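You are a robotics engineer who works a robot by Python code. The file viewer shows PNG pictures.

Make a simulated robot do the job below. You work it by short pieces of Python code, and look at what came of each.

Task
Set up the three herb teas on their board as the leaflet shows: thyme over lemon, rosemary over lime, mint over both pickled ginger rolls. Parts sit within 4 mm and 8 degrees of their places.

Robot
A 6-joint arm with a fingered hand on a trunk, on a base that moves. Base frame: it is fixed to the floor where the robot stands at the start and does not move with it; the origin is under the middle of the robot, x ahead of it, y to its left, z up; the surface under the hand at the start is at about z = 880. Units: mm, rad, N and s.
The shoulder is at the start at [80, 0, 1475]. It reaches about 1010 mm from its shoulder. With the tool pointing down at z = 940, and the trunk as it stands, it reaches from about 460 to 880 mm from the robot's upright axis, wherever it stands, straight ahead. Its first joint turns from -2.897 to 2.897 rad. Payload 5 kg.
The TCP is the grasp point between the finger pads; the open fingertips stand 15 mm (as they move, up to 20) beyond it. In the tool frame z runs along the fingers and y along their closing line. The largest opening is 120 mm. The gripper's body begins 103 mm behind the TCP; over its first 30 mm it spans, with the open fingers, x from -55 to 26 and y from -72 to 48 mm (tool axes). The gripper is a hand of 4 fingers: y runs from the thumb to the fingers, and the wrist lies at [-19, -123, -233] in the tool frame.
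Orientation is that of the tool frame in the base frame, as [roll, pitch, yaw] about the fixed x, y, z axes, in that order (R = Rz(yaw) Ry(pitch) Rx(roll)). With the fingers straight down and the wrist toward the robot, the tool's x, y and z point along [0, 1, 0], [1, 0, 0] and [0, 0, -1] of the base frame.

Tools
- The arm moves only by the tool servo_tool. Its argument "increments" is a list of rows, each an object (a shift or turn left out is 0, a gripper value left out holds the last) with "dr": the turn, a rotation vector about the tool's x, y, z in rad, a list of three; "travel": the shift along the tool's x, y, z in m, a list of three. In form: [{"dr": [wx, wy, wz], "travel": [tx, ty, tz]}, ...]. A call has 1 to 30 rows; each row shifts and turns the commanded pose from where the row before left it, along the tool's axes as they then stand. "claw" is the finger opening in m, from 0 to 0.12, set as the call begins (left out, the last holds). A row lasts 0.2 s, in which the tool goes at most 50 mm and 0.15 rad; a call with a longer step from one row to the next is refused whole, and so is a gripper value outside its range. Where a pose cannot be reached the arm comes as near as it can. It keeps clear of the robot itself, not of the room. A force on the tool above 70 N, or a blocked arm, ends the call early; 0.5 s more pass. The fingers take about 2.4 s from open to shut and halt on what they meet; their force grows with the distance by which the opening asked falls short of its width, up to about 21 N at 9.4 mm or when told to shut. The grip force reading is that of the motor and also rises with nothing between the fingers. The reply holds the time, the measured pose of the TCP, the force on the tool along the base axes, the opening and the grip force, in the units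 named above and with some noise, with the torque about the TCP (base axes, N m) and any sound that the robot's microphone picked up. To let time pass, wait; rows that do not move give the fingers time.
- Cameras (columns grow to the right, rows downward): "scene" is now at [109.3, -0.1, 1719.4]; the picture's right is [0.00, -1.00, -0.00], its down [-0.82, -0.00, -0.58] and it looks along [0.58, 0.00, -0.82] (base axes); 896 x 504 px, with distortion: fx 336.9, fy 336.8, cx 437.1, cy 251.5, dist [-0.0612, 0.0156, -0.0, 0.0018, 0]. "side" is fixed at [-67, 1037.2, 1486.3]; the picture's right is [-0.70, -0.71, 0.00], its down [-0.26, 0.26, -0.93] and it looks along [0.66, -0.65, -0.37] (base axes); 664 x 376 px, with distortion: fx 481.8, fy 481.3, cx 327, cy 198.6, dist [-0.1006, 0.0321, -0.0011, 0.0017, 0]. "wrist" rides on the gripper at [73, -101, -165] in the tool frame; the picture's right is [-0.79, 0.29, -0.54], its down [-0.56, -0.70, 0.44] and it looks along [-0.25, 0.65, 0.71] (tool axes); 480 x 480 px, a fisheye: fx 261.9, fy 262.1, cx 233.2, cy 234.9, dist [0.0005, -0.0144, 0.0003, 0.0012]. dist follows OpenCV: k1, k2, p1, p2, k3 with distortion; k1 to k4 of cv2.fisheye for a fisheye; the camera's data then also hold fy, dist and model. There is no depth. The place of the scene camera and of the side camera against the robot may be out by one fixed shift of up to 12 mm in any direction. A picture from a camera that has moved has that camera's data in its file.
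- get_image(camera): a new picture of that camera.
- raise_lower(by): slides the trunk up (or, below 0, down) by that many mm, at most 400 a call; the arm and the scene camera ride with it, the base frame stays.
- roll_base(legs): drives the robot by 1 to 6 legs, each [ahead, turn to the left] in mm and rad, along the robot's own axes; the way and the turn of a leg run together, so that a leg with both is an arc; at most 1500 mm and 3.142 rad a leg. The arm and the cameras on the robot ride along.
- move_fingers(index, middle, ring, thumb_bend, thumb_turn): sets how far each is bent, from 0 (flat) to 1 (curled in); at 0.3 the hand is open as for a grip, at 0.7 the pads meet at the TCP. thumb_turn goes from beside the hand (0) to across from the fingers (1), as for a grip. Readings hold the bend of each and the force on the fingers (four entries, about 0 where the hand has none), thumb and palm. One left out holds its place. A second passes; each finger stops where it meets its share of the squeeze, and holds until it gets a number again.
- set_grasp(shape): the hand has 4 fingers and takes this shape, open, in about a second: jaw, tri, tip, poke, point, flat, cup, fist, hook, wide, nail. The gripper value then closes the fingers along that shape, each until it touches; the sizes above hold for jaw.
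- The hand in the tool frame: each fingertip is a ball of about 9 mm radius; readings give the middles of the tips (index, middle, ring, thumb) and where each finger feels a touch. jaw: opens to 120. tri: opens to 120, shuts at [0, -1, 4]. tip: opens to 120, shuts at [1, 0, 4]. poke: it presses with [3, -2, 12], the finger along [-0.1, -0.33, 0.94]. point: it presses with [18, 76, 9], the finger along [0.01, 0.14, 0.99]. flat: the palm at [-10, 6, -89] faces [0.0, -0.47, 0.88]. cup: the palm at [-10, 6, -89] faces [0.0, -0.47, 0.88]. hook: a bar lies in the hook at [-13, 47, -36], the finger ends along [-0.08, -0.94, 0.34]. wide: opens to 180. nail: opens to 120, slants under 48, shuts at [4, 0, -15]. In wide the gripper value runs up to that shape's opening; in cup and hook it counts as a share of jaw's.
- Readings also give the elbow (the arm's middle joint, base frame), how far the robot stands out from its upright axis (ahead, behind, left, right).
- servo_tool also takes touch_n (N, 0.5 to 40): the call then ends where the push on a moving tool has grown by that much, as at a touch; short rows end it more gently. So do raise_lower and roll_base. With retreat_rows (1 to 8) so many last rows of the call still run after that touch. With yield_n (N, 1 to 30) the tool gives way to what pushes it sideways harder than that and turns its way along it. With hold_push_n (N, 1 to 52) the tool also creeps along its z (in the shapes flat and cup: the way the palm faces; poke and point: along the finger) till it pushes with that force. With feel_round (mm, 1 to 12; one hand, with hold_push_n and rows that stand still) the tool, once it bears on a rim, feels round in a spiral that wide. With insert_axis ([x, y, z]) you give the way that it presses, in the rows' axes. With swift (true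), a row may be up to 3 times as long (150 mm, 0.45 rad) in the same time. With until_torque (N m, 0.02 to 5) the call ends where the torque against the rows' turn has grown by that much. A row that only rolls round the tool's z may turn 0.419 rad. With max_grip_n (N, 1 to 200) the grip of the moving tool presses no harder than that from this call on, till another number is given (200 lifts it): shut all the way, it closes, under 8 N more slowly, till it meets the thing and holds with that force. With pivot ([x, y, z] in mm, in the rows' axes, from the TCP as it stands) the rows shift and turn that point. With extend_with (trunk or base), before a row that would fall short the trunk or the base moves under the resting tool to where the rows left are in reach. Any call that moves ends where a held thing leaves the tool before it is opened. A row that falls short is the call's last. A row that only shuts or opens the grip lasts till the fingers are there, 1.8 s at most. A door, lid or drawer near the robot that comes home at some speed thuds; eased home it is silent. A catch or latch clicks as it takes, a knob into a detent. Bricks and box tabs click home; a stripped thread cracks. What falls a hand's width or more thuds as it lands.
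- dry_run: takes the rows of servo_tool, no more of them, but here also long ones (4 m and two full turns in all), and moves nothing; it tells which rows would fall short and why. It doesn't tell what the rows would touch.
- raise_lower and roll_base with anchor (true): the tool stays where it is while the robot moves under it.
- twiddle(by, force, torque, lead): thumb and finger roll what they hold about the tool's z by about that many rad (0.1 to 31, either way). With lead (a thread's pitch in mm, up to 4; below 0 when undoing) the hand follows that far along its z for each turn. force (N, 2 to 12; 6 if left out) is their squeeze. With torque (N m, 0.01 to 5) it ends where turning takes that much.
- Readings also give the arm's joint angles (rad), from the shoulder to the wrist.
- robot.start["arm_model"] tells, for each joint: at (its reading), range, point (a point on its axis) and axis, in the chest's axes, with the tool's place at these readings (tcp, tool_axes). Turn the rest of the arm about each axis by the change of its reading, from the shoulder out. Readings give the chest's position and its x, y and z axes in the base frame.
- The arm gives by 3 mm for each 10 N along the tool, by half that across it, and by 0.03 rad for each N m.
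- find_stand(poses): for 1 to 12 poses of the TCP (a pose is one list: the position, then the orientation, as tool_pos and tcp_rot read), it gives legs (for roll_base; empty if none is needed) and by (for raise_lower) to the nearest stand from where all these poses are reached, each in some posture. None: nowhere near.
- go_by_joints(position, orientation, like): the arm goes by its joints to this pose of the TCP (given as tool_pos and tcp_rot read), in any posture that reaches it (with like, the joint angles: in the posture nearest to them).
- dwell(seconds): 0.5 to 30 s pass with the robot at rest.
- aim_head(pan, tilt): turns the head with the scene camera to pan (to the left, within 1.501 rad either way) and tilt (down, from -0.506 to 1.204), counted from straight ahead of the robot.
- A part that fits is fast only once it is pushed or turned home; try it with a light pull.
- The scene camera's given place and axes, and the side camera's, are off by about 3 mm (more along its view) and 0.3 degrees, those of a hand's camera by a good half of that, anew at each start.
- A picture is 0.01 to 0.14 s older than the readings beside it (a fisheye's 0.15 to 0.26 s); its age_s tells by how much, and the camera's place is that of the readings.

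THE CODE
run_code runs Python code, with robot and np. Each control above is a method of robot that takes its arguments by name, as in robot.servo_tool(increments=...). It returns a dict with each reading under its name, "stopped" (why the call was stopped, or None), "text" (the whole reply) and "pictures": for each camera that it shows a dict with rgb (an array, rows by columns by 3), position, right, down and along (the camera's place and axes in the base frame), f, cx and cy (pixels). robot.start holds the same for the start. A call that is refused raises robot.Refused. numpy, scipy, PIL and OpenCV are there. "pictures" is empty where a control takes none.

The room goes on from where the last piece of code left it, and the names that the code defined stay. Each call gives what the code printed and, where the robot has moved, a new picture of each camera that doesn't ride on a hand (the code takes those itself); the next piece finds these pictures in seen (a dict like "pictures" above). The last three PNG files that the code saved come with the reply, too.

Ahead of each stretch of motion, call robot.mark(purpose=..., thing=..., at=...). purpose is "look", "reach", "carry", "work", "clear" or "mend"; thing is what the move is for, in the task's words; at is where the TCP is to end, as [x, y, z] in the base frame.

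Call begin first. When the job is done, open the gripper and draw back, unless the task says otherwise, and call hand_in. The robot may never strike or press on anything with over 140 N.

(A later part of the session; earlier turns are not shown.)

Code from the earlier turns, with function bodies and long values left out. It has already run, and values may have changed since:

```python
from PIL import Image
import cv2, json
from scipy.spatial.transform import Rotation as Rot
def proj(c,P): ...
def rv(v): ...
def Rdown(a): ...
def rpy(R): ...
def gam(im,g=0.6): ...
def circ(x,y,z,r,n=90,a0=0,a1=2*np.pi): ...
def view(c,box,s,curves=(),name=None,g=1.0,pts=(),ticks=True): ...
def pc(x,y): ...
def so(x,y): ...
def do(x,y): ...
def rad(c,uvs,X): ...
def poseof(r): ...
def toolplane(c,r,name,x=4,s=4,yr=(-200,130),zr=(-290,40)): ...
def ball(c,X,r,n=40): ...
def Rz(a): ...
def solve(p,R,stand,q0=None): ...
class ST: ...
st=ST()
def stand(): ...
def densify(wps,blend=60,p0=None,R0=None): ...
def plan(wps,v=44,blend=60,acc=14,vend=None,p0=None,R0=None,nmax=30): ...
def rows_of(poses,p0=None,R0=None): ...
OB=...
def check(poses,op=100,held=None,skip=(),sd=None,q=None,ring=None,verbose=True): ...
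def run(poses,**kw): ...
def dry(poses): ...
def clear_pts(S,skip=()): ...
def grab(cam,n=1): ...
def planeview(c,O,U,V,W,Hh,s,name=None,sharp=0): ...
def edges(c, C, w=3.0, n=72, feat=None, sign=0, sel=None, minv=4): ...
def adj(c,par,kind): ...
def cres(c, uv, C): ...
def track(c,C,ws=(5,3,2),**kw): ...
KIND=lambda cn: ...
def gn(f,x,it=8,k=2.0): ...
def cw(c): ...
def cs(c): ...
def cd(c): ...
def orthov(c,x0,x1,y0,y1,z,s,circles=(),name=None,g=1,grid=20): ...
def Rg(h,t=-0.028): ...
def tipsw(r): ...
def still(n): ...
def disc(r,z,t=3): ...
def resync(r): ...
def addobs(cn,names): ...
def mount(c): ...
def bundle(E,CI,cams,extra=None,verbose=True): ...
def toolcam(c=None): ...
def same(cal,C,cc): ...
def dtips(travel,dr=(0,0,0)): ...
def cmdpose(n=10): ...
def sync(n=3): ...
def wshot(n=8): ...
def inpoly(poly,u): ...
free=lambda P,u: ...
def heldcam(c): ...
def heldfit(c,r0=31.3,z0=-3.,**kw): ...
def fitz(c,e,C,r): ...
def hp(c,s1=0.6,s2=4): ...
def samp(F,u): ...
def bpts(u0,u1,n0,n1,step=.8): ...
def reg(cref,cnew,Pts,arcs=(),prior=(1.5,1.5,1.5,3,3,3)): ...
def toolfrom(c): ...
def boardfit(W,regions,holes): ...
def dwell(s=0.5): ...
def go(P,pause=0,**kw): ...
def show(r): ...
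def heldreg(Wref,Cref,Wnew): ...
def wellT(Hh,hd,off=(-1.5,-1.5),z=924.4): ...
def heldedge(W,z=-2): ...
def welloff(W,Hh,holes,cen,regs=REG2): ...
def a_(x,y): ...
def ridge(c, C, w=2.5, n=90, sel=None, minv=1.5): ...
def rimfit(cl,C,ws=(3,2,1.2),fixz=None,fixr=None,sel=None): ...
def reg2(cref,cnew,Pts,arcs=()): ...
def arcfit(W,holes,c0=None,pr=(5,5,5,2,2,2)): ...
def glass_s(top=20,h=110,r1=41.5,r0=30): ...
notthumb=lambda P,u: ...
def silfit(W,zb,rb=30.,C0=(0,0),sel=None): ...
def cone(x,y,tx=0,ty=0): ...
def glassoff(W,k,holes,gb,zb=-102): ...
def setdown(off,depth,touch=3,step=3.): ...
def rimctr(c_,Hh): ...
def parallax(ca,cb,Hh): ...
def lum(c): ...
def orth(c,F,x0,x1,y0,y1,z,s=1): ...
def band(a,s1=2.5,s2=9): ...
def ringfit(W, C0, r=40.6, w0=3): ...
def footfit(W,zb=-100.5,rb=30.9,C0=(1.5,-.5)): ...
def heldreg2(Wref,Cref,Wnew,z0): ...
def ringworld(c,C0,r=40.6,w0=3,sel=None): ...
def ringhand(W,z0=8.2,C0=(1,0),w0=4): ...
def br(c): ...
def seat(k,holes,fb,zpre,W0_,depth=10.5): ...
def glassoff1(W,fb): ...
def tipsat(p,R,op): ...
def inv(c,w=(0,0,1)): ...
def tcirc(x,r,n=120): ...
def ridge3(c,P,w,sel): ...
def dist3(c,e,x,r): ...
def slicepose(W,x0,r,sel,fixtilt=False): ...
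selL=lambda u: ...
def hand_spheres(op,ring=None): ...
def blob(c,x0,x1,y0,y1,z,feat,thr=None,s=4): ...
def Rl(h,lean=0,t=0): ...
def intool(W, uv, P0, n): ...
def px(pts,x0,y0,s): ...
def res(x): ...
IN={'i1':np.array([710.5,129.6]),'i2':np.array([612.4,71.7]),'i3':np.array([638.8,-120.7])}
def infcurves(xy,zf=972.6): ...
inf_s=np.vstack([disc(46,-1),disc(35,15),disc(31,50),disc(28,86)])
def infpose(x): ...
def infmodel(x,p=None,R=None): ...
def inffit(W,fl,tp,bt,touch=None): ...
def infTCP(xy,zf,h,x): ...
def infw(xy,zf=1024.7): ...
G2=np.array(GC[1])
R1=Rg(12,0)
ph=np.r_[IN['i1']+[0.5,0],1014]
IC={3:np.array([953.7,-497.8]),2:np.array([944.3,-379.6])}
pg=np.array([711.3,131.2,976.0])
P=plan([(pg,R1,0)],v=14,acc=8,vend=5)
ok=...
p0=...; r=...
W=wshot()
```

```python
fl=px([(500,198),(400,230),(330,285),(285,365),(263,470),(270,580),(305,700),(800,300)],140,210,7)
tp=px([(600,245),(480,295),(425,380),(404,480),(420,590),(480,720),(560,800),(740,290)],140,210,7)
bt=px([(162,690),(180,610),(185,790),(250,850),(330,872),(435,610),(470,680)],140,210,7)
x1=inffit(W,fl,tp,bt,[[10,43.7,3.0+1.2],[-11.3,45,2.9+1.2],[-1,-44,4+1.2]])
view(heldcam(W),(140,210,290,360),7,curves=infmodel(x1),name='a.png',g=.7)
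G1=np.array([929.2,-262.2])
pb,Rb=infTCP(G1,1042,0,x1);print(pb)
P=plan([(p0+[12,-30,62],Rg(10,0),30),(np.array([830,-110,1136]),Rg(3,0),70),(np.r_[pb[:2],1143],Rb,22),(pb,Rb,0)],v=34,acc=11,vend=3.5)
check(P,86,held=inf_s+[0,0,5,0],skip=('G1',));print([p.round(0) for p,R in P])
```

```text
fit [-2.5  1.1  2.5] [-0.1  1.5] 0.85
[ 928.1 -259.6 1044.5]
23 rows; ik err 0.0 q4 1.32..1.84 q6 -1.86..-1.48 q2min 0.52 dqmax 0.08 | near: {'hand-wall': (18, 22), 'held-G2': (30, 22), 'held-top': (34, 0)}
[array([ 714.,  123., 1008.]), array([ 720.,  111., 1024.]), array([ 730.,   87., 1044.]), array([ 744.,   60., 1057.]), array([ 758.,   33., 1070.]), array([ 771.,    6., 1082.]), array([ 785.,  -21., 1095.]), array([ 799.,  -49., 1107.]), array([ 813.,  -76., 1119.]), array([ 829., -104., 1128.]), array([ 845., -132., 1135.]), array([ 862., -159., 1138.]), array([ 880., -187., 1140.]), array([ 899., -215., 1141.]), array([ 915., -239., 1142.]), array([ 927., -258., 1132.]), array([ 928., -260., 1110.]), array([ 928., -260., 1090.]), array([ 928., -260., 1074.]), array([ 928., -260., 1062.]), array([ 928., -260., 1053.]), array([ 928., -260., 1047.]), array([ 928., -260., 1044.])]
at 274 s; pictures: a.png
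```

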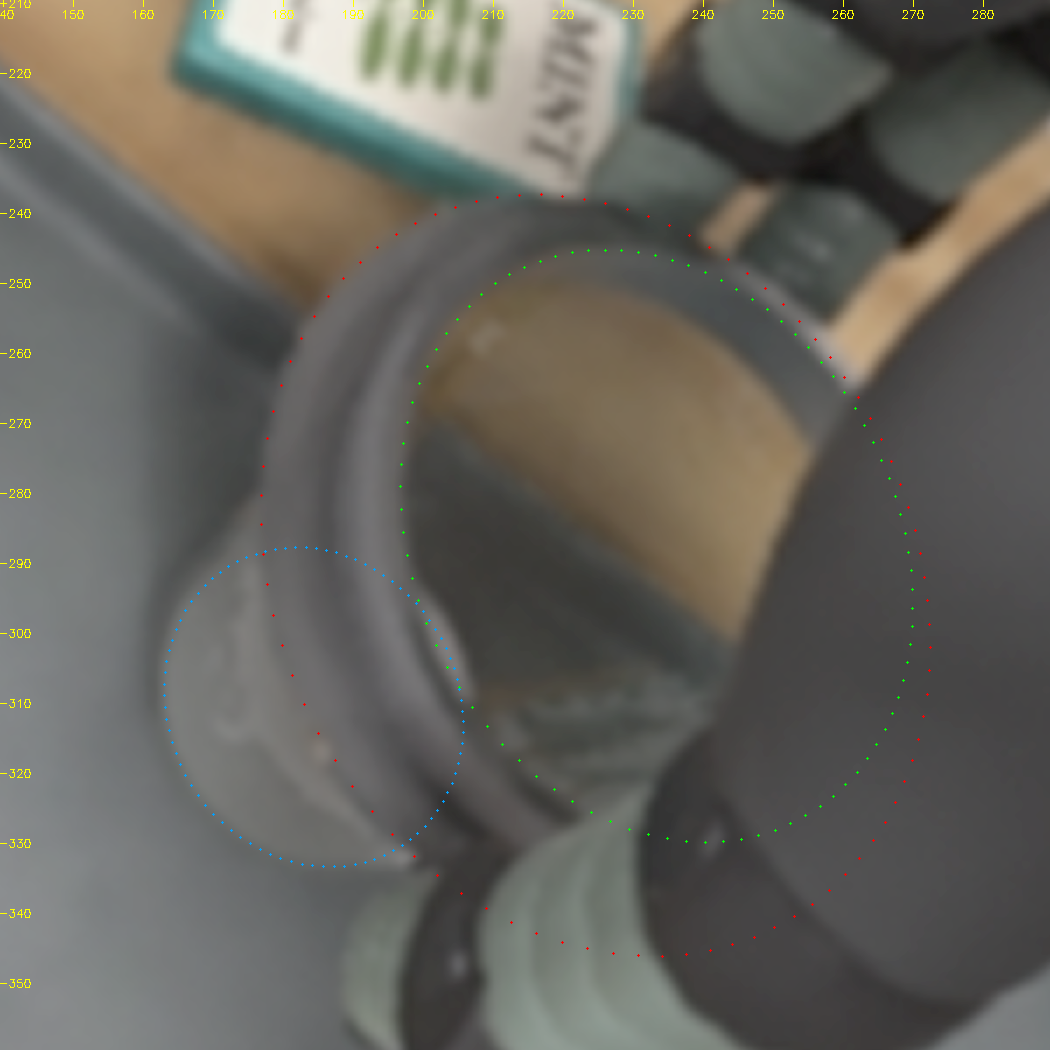

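```python
r=go(P,pause=1);print(r['fingertips'])
W=wshot();WI1d=W
view(cw(W),(120,200,300,380),6,curves=[circ(*G1,1011.2,40.6)]+infmodel(x1,*toolfrom(cw(W))),name='a.png',g=.8)
p_,R_=toolfrom(cw(W));print(p_,p_+R_@x1[:3])
```

```text
t 278.6 pos [928.2, -259.8, 1043.5] err [ 0.1 -0.2 -1. ] F [-0.2, -0.4, -1.0] open 84.7 grip 6.0 ff [2.6, 2.7, 0.0, 0.1, 5.5, 0.1] cz 1385.4  {'touch': [[10.7, 43.6, 2.0], [-11.2, 44.9, 3.0], None, [-1.0, -43.7, 3.4]]}
[[11.7, 49.7, 4.5], [-10.5, 51.5, 5.7], [-32.9, -6.1, -78.1], [1.0, -52.3, 4.0]]
[ 929.1 -259.1 1043.6] [ 930.2 -261.7 1041.1]
at 279 s; pictures: scene, side, a.png
```

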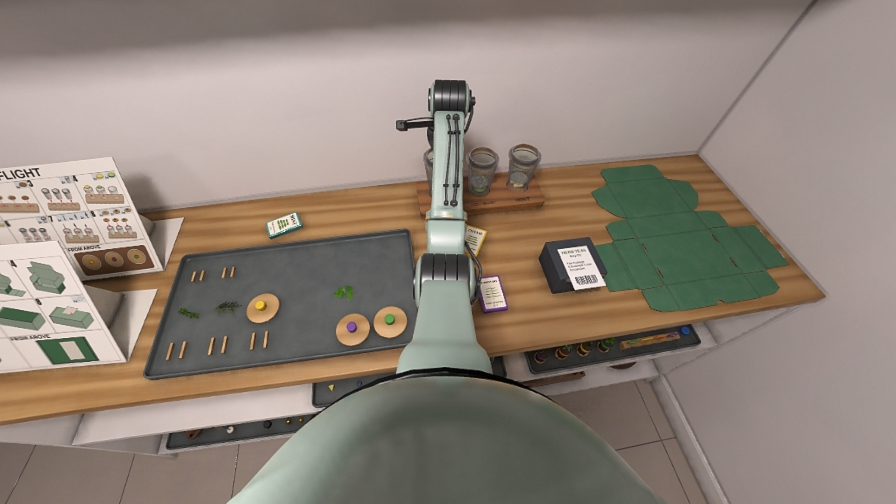

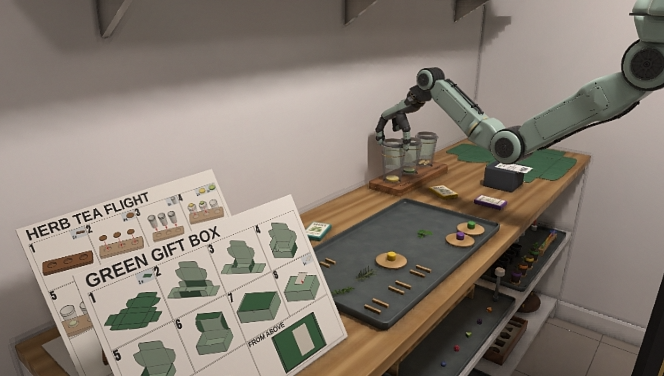

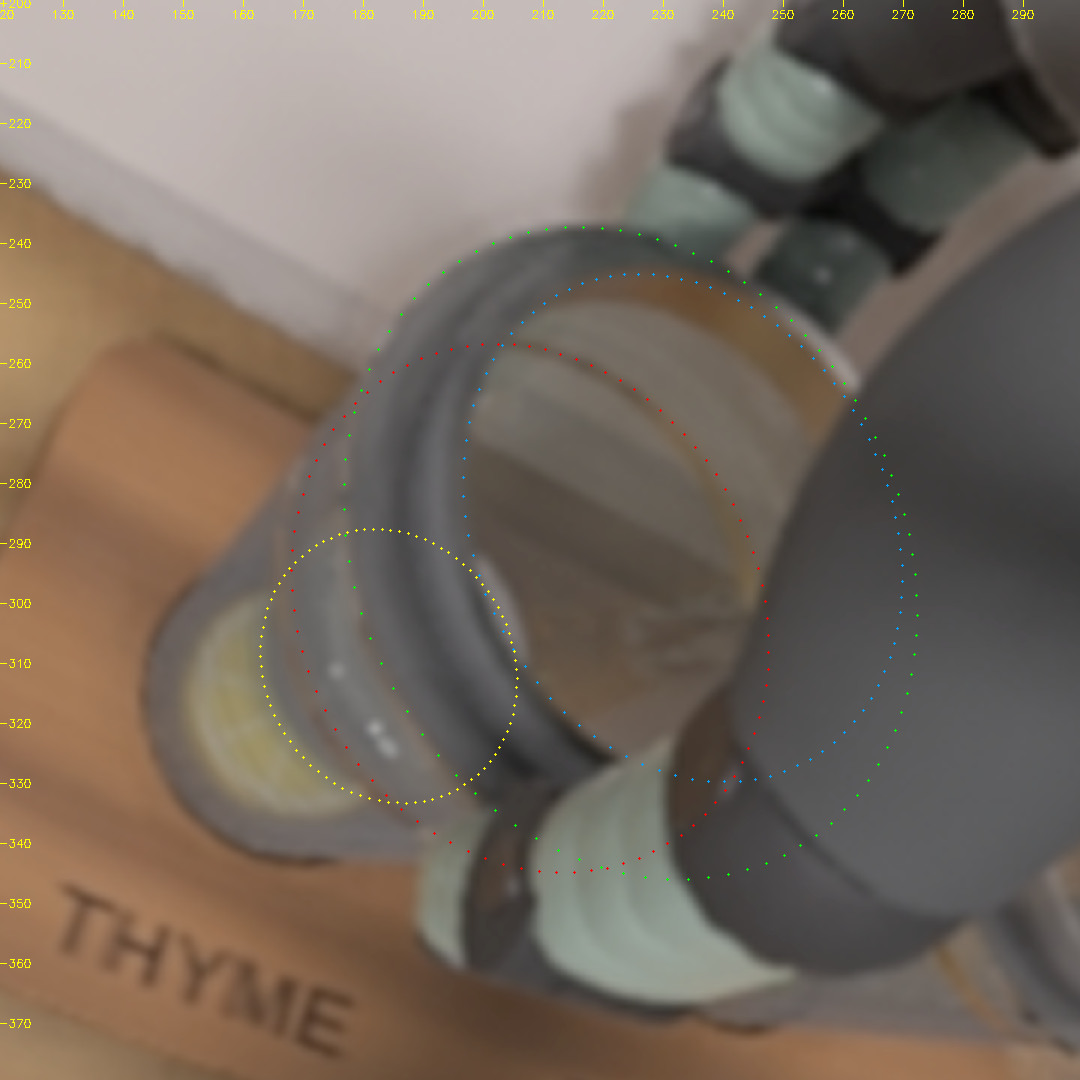

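```python
r=setdown([0.8,-0.7],22,touch=1.5,step=3)
print(st.r.get('touch'),st.r['finger forces'],st.p)
if r['stopped'] and st.p[2]<1029.5:
    robot.mark(purpose='clear',thing='infuser for the thyme glass',at=list(st.p+[0,0,45]))
    r=run(still(2),claw=0.104)
W=wshot();WI1f=W
view(cw(W),(120,200,300,380),6,curves=[circ(*G1,1011.2,40.6)]+infw(G1,1023.5),name='a.png',g=.8)
S9=cs(grab('scene',12))
orthov(S9,520,660,-80,430,888,3,grid=20,name='b.png',g=.8)
```

```text
t 280.8 pos [927.1, -258.9, 1026.5] err [-0.2  0.   4. ] F [-0.2, -0.2, -0.4] open 83.1 grip 5.9 ff [3.0, 3.0, 0.0, 0.1, 5.6, 0.0] cz 1385.4 STOP stopped in row 8: the force on the tool changed by as much as was asked; the commanded pose now lies on the row's line, as far along as the tool got {'touch': [[7.8, 44.3, 0.9], [-9.9, 45.2, 1.9], None, [-1.4, -43.7, 2.8]], 'stopped in row 8': "the force on the tool changed by as much as was asked; the commanded pose now lies on the row's line, as far along as the tool got"}
sync [ 0.4 -0.4 -1. ] [ 0.1 -0.3  0.1]
[[7.8, 44.3, 0.9], [-9.9, 45.2, 1.9], None, [-1.4, -43.7, 2.8]] [3.0, 3.0, 0.0, 0.1, 5.6, 0.0] [ 927.5 -259.3 1025.5]
t 282.5 pos [926.8, -259.3, 1026.2] err [-0.7  0.   0.7] F [0.2, -0.4, -0.3] open 102.8 grip 0.0 ff [0.0, 0.0, 0.0, 0.0, 0.0, 0.0] cz 1385.4  {'mean force': [0.21, 0.15, -0.09]}
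at 283 s; pictures: scene, side, a.png, b.png
```

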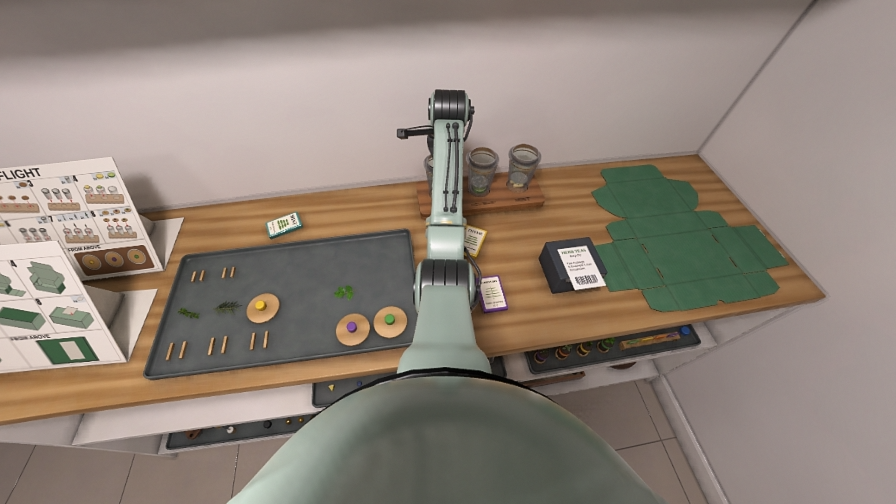

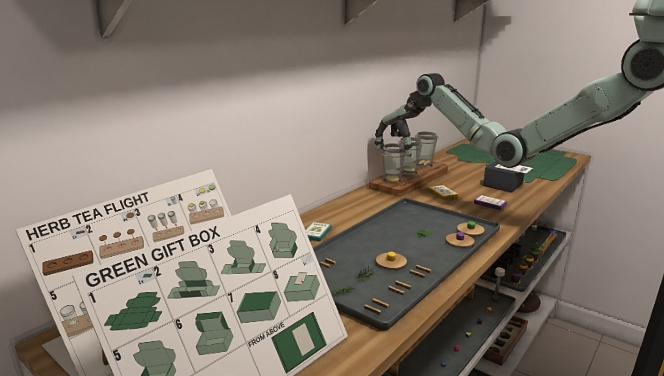

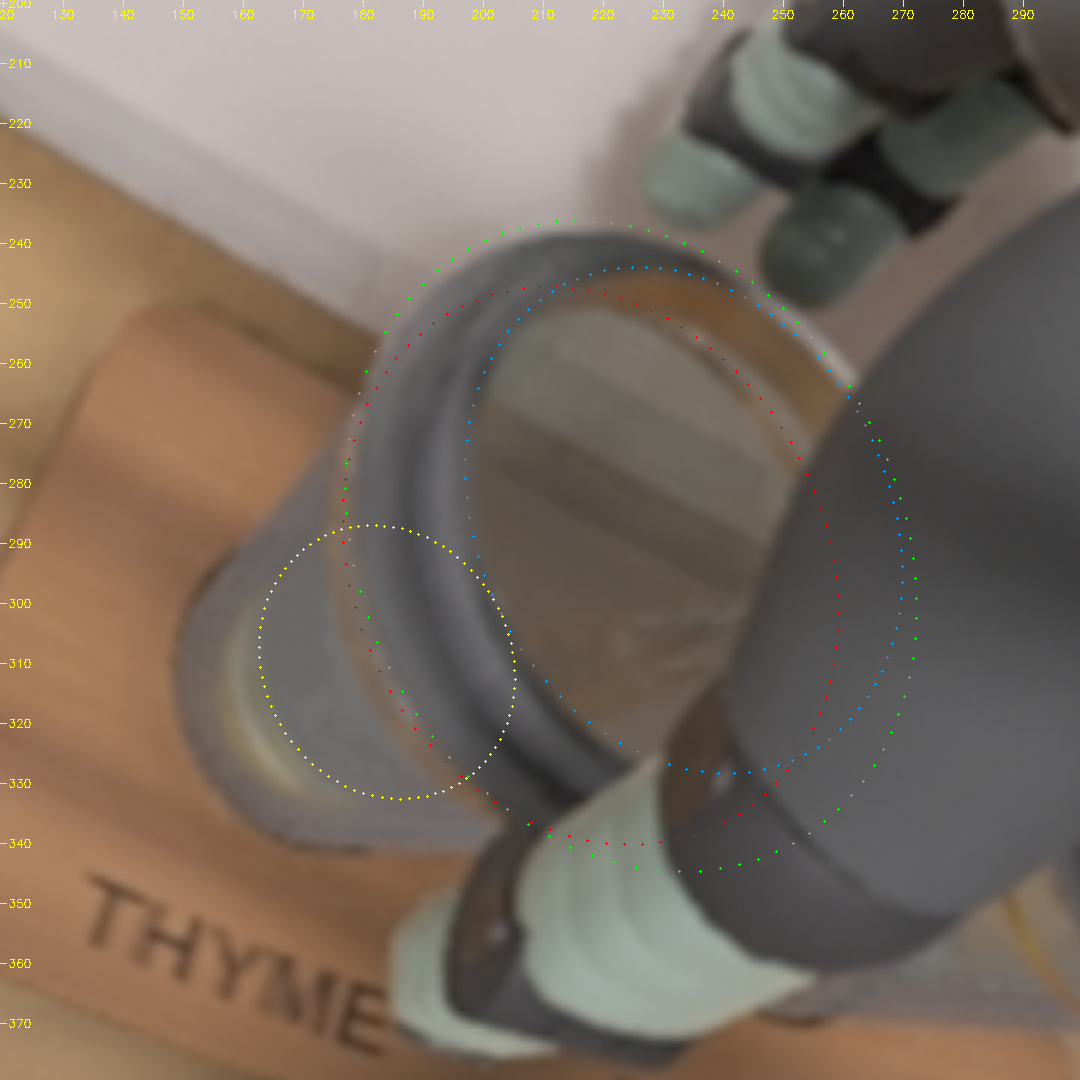

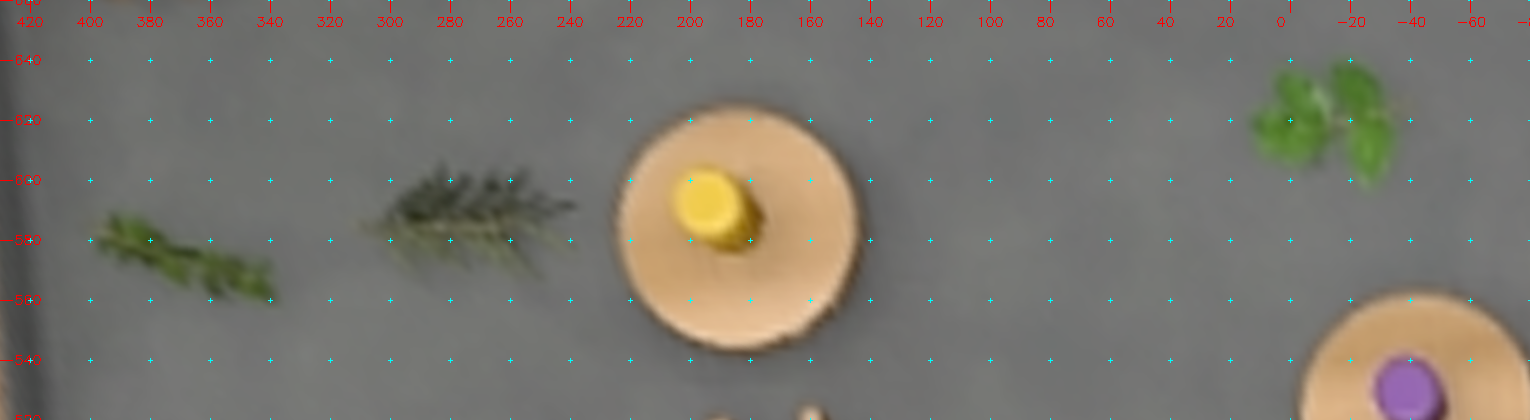

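```python
IC[1]=np.array([928.3,-262.6]);OB['G1']=(928.5,-262.5,46,1035)
SP={'thyme':(570,366),'rosemary':(581,272),'mint':(616,-12)}
names=[k for k,v in globals().items() if isinstance(v,dict) and 'rgb' in v and k.startswith('W') and k not in('W','Wx') and v['rgb'].shape[0]==480]
best={}
for k,xy in SP.items():
    L=[]
    for nm in names:
        c=cw(globals()[nm]);X=np.r_[xy,890];u=proj(c,X);d=np.linalg.norm(X-c['position'])
        if 25<u[0]<455 and 25<u[1]<455 and np.dot(X-c['position'],c['along'])>0.3*d: L.append((round(d),nm,u.round(0).tolist()))
    L.sort();best[k]=L;print(k,L[:10])
```

```text
thyme [(190, 'Wg4', [168.0, 426.0]), (193, 'Wl', [56.0, 245.0]), (194, 'WB', [172.0, 429.0]), (265, 'Wlem', [81.0, 132.0]), (272, 'WL', [59.0, 283.0]), (281, 'W4', [284.0, 255.0]), (283, 'W3', [283.0, 257.0]), (299, 'W11', [256.0, 195.0]), (306, 'W2', [268.0, 287.0]), (359, 'W15', [258.0, 154.0])]
rosemary [(142, 'Wg1', [91.0, 273.0]), (170, 'WA', [80.0, 285.0]), (178, 'Wl', [111.0, 376.0]), (206, 'Wlem', [60.0, 219.0]), (225, 'Wg4', [291.0, 434.0]), (230, 'WB', [292.0, 435.0]), (262, 'WL', [99.0, 375.0]), (279, 'W11', [292.0, 272.0]), (300, 'W4', [327.0, 327.0]), (301, 'W3', [326.0, 328.0])]
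mint [(266, 'WI3b', [89.0, 262.0]), (273, 'Wg', [148.0, 400.0]), (308, 'WI3', [87.0, 276.0]), (319, 'WI2b', [249.0, 328.0]), (333, 'W5', [134.0, 380.0]), (334, 'W6', [140.0, 380.0]), (334, 'WI1c', [229.0, 448.0]), (335, 'WI2c', [238.0, 332.0]), (348, 'WI1', [224.0, 444.0]), (348, 'WI2', [234.0, 334.0])]
at 283 s; pictures: none, as the robot has not moved
```

```python
def sheet(k,nms,z,name,hw=(30,45),s=7):
    x,y=SP[k];ims=[]
    for nm in nms:
        c=cw(globals()[nm]) if nm[0]=='W' else globals()[nm]
        im=orthov(c,x-hw[0],x+hw[0],y-hw[1],y+hw[1],z,s,grid=10,g=.65);cv2.putText(im,nm+str(np.round(c['position'])),(50,im.shape[0]-8),0,.5,(255,255,0),1);ims.append(im)
    Image.fromarray(np.vstack([np.hstack(ims[i:i+2]) for i in range(0,len(ims),2)])).save(name)
sheet('thyme',['Wg4','Wl','WB','Wlem','WL','W4'],888,'a.png')
sheet('rosemary',['Wg1','WA','Wl','Wlem','WL','WB'],888,'b.png')
sheet('mint',['WI3b','Wg','WI3','W5','W6','S9'],888,'c.png')
```

```text
at 283 s; pictures: a.png, b.png, c.png
```

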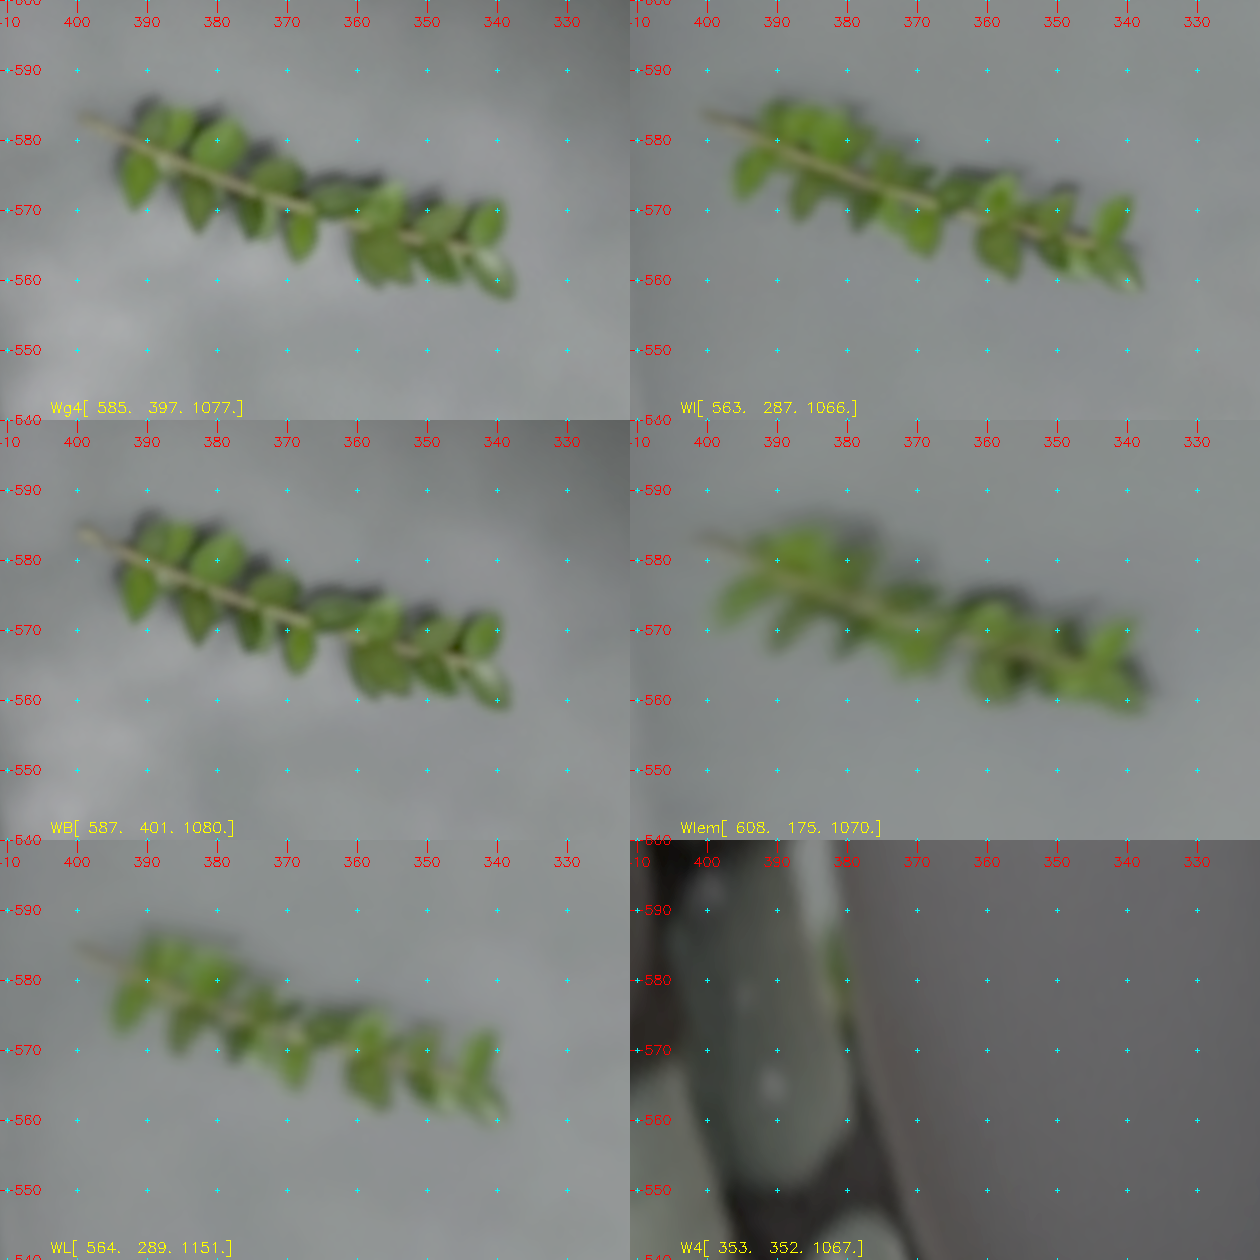

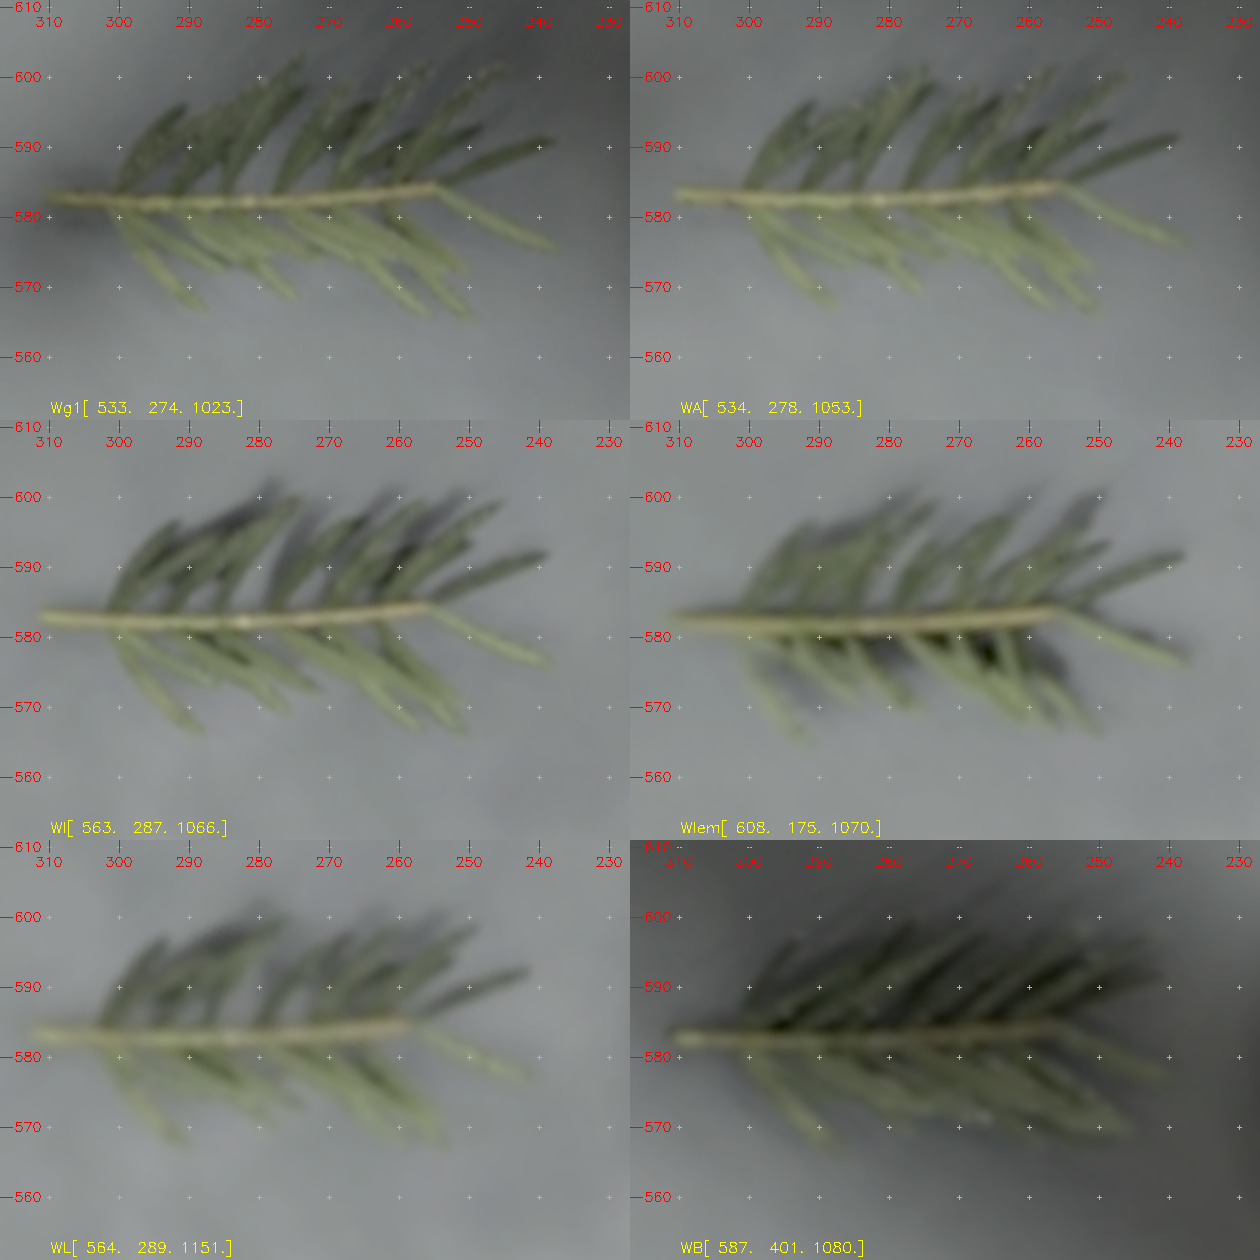

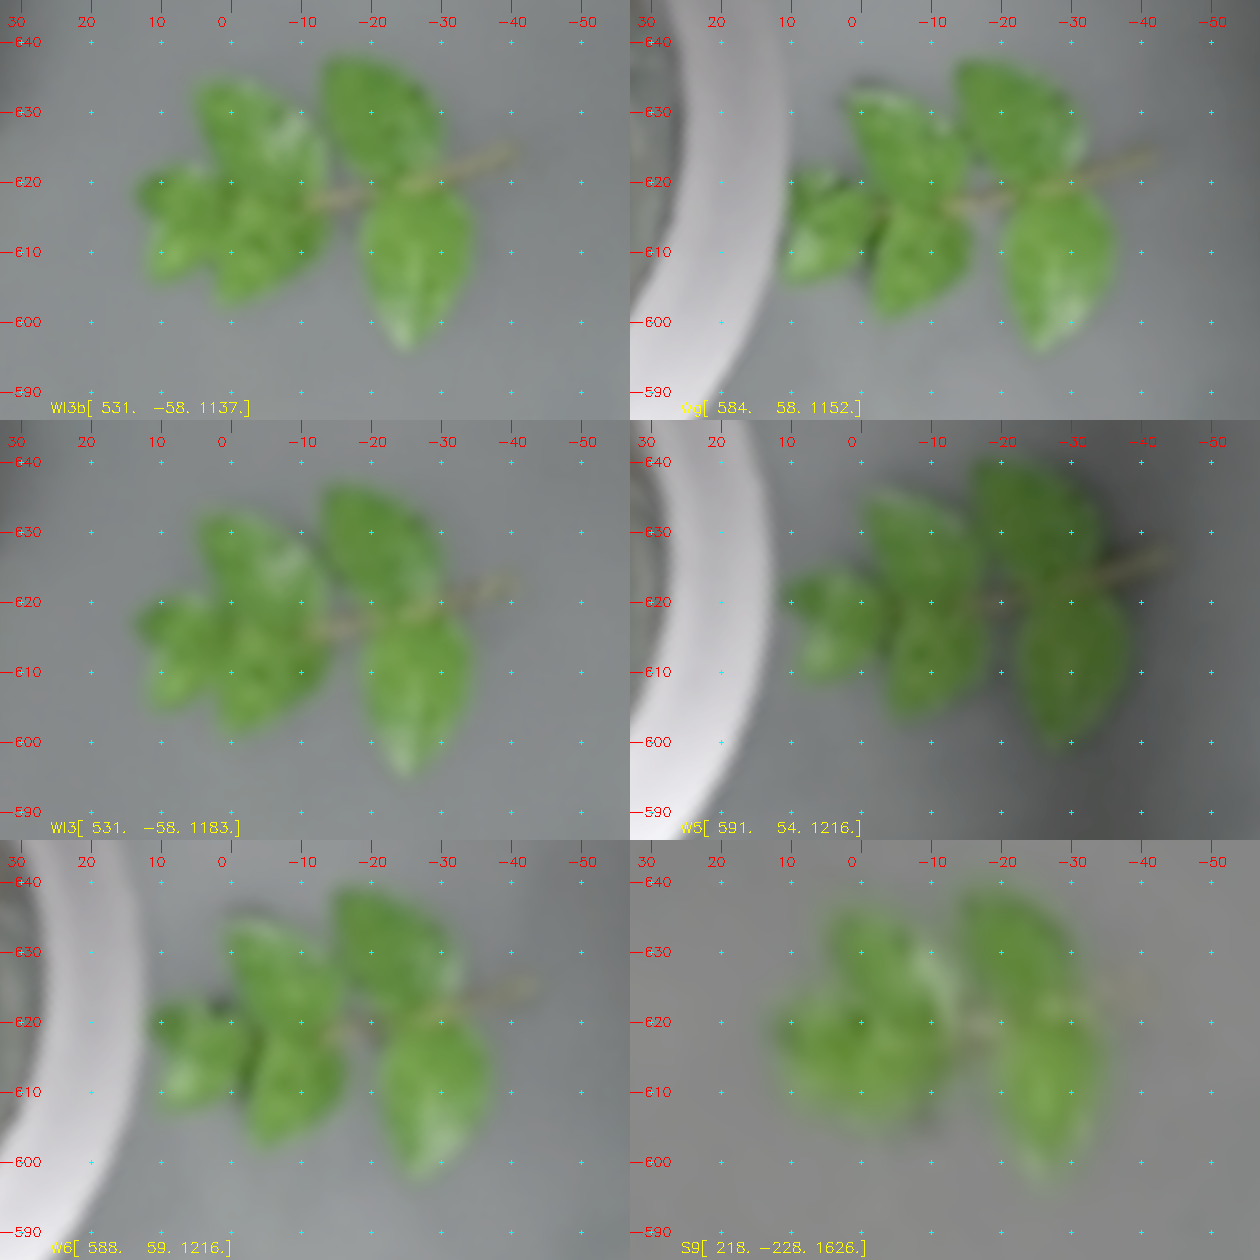

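```python
orthov(S9,430,660,120,450,893,4,grid=20,name='a.png',g=.8)
PN=np.array([3,-1,-9.])   # nail edge in the tool frame
def tcp_for(X,R,pt=PN): return np.array(X,float)-R@pt
def qpath(poses,q=None,sd=None):
    q=np.array(st.r['joint angles'] if q is None else q);sd=sd or stand();Q=[];E=[]
    for p,R in poses:
        q,e,pts=solve(p,R,sd,q);Q.append(q);E.append(e)
    return np.array(Q),np.array(E),pts
RT=Rl(-13,-18);pT=tcp_for([566.8,354.7,887.5],RT)
P0=plan([(st.p+[0,0,50],st.R,20),(pT+[0,0,100],RT,30),(pT,RT,0)]);Q,E,_=qpath(P0);qT=Q[-1];print('pick',qT.round(2),E.max().round(1))
check([(pT,RT)],14,q=qT,ring=True)
for h in(0,30,50,70,90):
    R=Rl(h,72);p=tcp_for(np.r_[IC[1],1050],R)
    Pp=plan([(pT+[0,0,120],RT,40),(p+[-40,30,60],R,30),(p,R,0)],p0=pT,R0=RT);Q,E,pts=qpath(Pp,qT)
    print(h,len(Pp),Q[-1].round(2),E.max().round(1),'elbow',pts[3].round(0),'wrist',pts[5].round(0));check(Pp[-1:],6,q=Q[-1],ring=True)
```

```text
pick [-1.2  0.5  0.   1.3 -0.6 -1.4  1.4] 0.0
1 rows; ik err 0.0 q4 1.28..1.28 q6 -1.38..-1.38 q2min 0.52 dqmax 0.00 | near: {'hand-top': (1, 0)}
0 23 [-0.3  0.8  0.   1.  -1.2 -1.2 -0.1] 0.0 elbow [ 477. -145. 1118.] wrist [ 806.  -56. 1141.]
1 rows; ik err 0.0 q4 0.99..0.99 q6 -1.23..-1.23 q2min 0.76 dqmax 0.00 | near: {'hand-G1': (6, 0), 'hand-wall': (21, 0)}
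30 23 [-0.2  0.5  0.   1.5 -0.7 -0.8 -0.7] 0.0 elbow [ 396. -193. 1041.] wrist [ 720. -145. 1141.]
1 rows; ik err 0.0 q4 1.51..1.51 q6 -0.84..-0.84 q2min 0.47 dqmax 0.00 | near: {'hand-G1': (6, 0)}
50 23 [-0.1  0.4  0.   1.6 -0.1 -0.7 -1.3] 0.0 elbow [ 370. -225. 1025.] wrist [ 692. -224. 1141.]
1 rows; ik err 0.0 q4 1.64..1.64 q6 -0.71..-0.71 q2min 0.39 dqmax 0.00 | near: {'hand-G1': (6, 0)}
70 23 [ 0.1  0.4  0.   1.6  0.6 -0.8 -2. ] 0.0 elbow [ 374. -257. 1028.] wrist [ 693. -307. 1141.]
1 rows; ik err 0.0 q4 1.61..1.61 q6 -0.84..-0.84 q2min 0.41 dqmax 0.00 | near: {'hand-G1': (6, 0)}
90 24 [ 0.2  0.5  0.   1.4  1.1 -1.1 -2.4] 0.0 elbow [ 405. -292. 1052.] wrist [ 722. -385. 1141.]
1 rows; ik err 0.0 q4 1.42..1.42 q6 -1.12..-1.12 q2min 0.52 dqmax 0.00 | near: {'hand-G1': (6, 0)}
at 283 s; pictures: a.png
```

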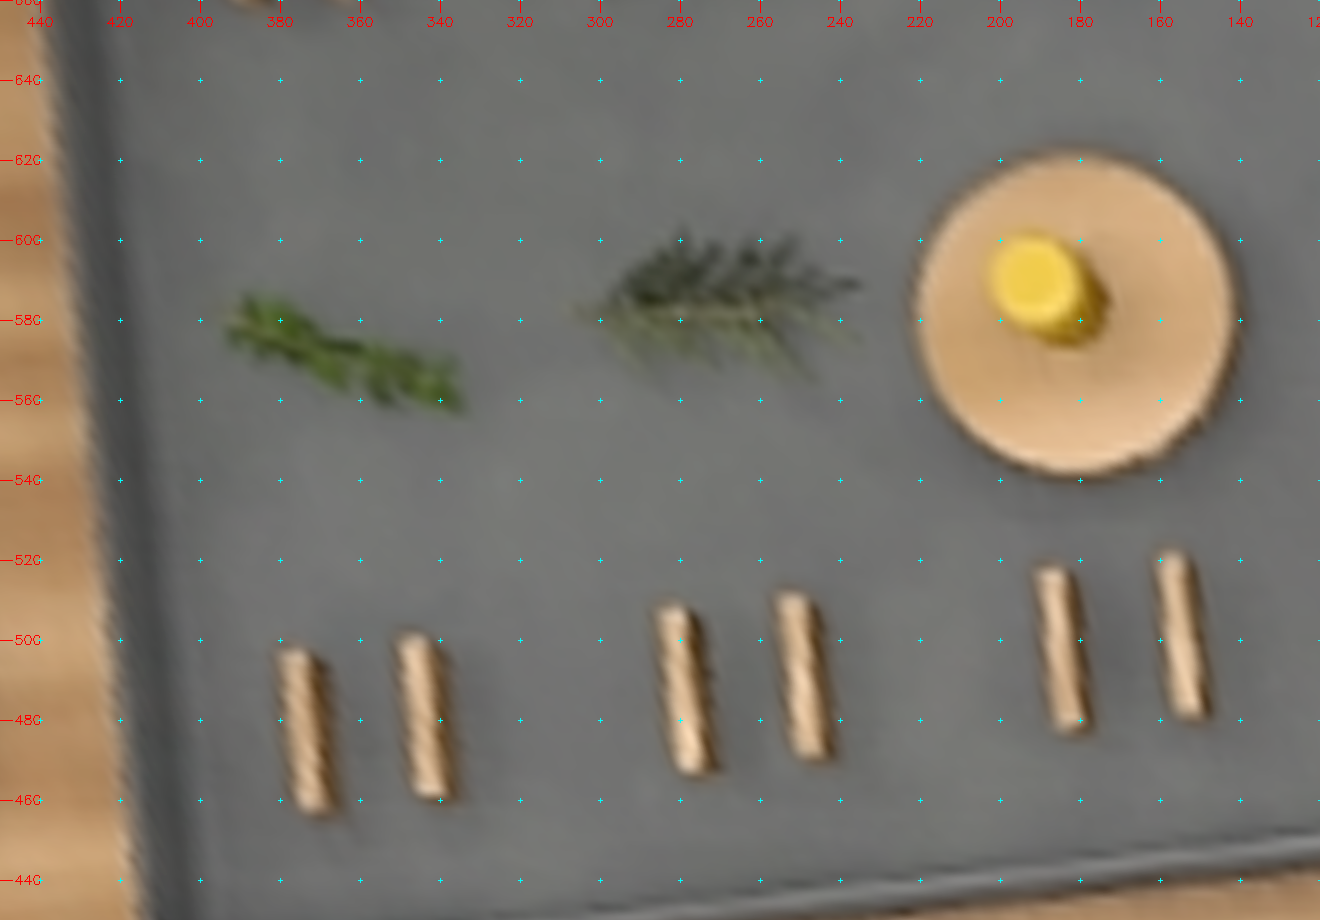

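```python
p0=st.p.copy()
RT=Rl(-13,-18);XT=np.array([566.8,354.7,887.5]);pT=tcp_for(XT,RT);print(pT)
ph=pT+[2,-6,62]
P=plan([(p0+[-3,2,48],Rg(0,0),22),(np.array([760,60,1040]),Rl(-6,-8),100),(ph+[14,-30,22],Rl(-12,-17),25),(ph,RT,0)],v=44,acc=12,vend=9)
q=check(P,106);print([p.round(0) for p,R in P])
```

```text
[567.8 354.4 878. ]
21 rows; ik err 0.0 q4 1.32..1.80 q6 -1.72..-1.47 q2min 0.48 dqmax 0.10 | near: {'hand-G1': (6, 0), 'hand-wall': (14, 0)}
[array([ 927., -259., 1037.]), array([ 925., -257., 1061.]), array([ 910., -229., 1071.]), array([ 890., -191., 1066.]), array([ 870., -152., 1062.]), array([ 850., -113., 1058.]), array([ 830.,  -75., 1054.]), array([ 810.,  -36., 1050.]), array([ 790.,    2., 1046.]), array([ 768.,   40., 1040.]), array([ 746.,   77., 1032.]), array([ 724.,  113., 1024.]), array([ 700.,  148., 1013.]), array([ 676.,  183., 1003.]), array([652., 218., 992.]), array([628., 253., 982.]), array([605., 287., 972.]), array([588., 313., 962.]), array([577., 332., 952.]), array([572., 344., 943.]), array([570., 348., 940.])]
at 283 s; pictures: none, as the robot has not moved
```

```python
robot.mark(purpose='reach',thing='thyme sprig',at=list(pT))
r=go(P)
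r=robot.set_grasp(shape='nail');resync(r);print(r['fingertips'])
W=wshot();WT=W
orthov(cw(W),540,600,325,415,888,10,circles=[(*XT[:2],1.5)],grid=10,name='a.png',g=.65)
print(toolfrom(cw(W))[0],st.p)
```

```text
t 287.1 pos [569.0, 348.2, 942.9] err [-0.8 -0.2  2.9] F [-0.5, 1.1, -0.5] open 102.8 grip 0.0 ff [0.1, 0.0, 0.0, 0.0, 0.0, 0.1] cz 1385.4  
t 288.0 pos [569.2, 347.8, 943.0] err [-0.6 -0.6  3. ] F [0.2, -0.4, -0.8] open 112.3 grip 0.0 ff [0.1, 0.1, 0.1, 0.0, 0.0, 0.1] cz 1385.4  
[98.3, -222.5, -0.046] [520.0, 296.0, 647.0, 338.0] [-1.169, 0.545, 0.0, 1.435, -0.56, -1.531, 1.347] [285.4, -9.2, 1058.3]
[[1.4, 67.3, 4.0], [-11.9, -3.8, -54.3], [-33.3, -8.4, -65.2], [-0.2, -69.0, 2.5]]
[569.2 348.3 942.3] [569.8 348.4 940. ]
at 288 s; pictures: scene, side, a.png
```

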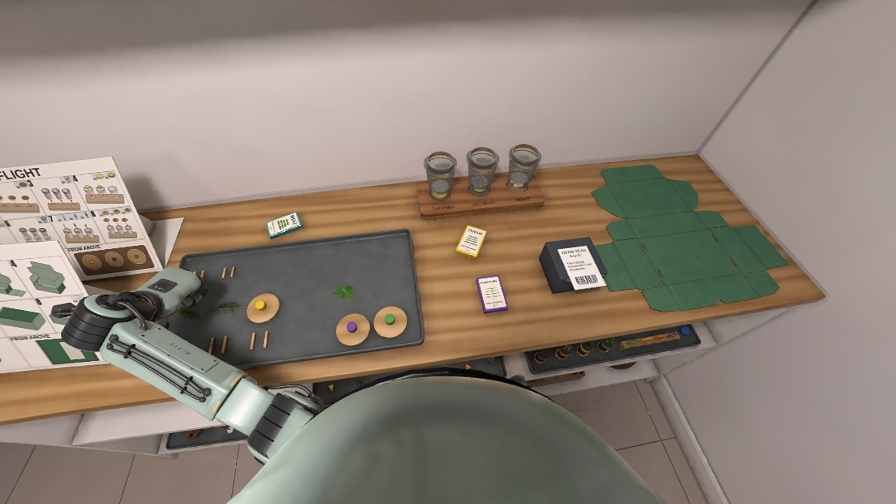

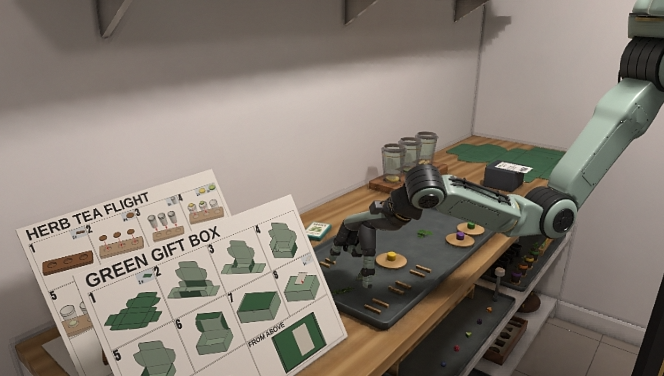

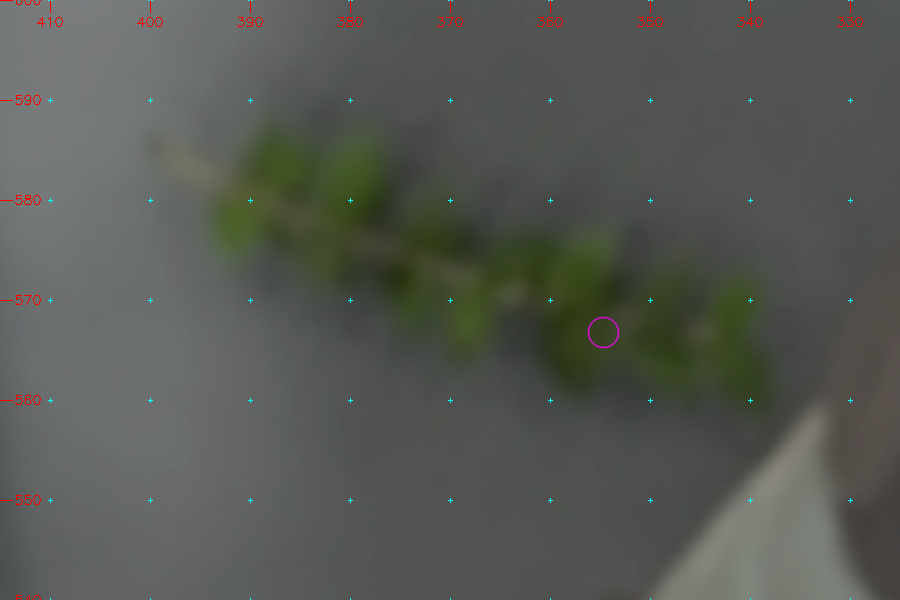

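```python
sync()
XT=np.array([568.9,358.5,887.5]);RT=Rl(-15,-18);pT=tcp_for(XT,RT);print(pT)
p0=st.p.copy();pe=pT+[0,0,5]
w=np.array([.05,.13,.22,.31,.40,.48,.56,.65,.75,.85,.94,1.0])
Rs=Rot.from_matrix(st.R.T@RT).as_rotvec()
P=[(p0+(pe-p0)*np.array([min(1,t*1.6),min(1,t*1.6),t]),st.R@rv(Rs*min(1,t*1.6))) for t in w]
print([p[2].round(0) for p,R in P])
r=go(P,claw=0.024);print(r['fingertips'])
r=run(still(4),hold_push_n=3);sync()
W=wshot(4);view(cw(W),(170,220,290,330),8,name='a.png',g=.7)
```

```text
sync [-0.3  0.3  0.7] [-0.4 -0.1  0.4]
[569.8 358.2 878. ]
[np.float64(938.0), np.float64(933.0), np.float64(928.0), np.float64(923.0), np.float64(918.0), np.float64(913.0), np.float64(908.0), np.float64(903.0), np.float64(897.0), np.float64(892.0), np.float64(886.0), np.float64(883.0)]
t 293.3 pos [570.6, 359.1, 882.3] err [ 0.8  0.9 -0.7] F [-0.6, -0.1, -0.6] open 24.5 grip 0.2 ff [0.0, 0.0, 0.0, 0.1, 0.0, 0.0] cz 1385.4  
[[4.1, 20.8, -15.3], [-11.3, -4.4, -56.5], [-33.1, -8.0, -66.1], [3.4, -21.9, -17.0]]
t 294.3 pos [570.9, 359.0, 880.6] err [ 1.1  0.8 -2.4] F [-0.7, 0.0, 3.6] open 24.1 grip 0.0 ff [1.8, 0.0, 0.1, 0.0, 1.9, 0.0] cz 1385.5  {'mean force': [-0.01, -0.01, 0.36], 'touch': [[-1.9, 14.5, -6.3], None, None, [-2.2, -17.2, -7.1]]}
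sync [ 1.   1.8 -5.1] [-0.4 -0.  -0.2]
at 294 s; pictures: scene, side, a.png
```

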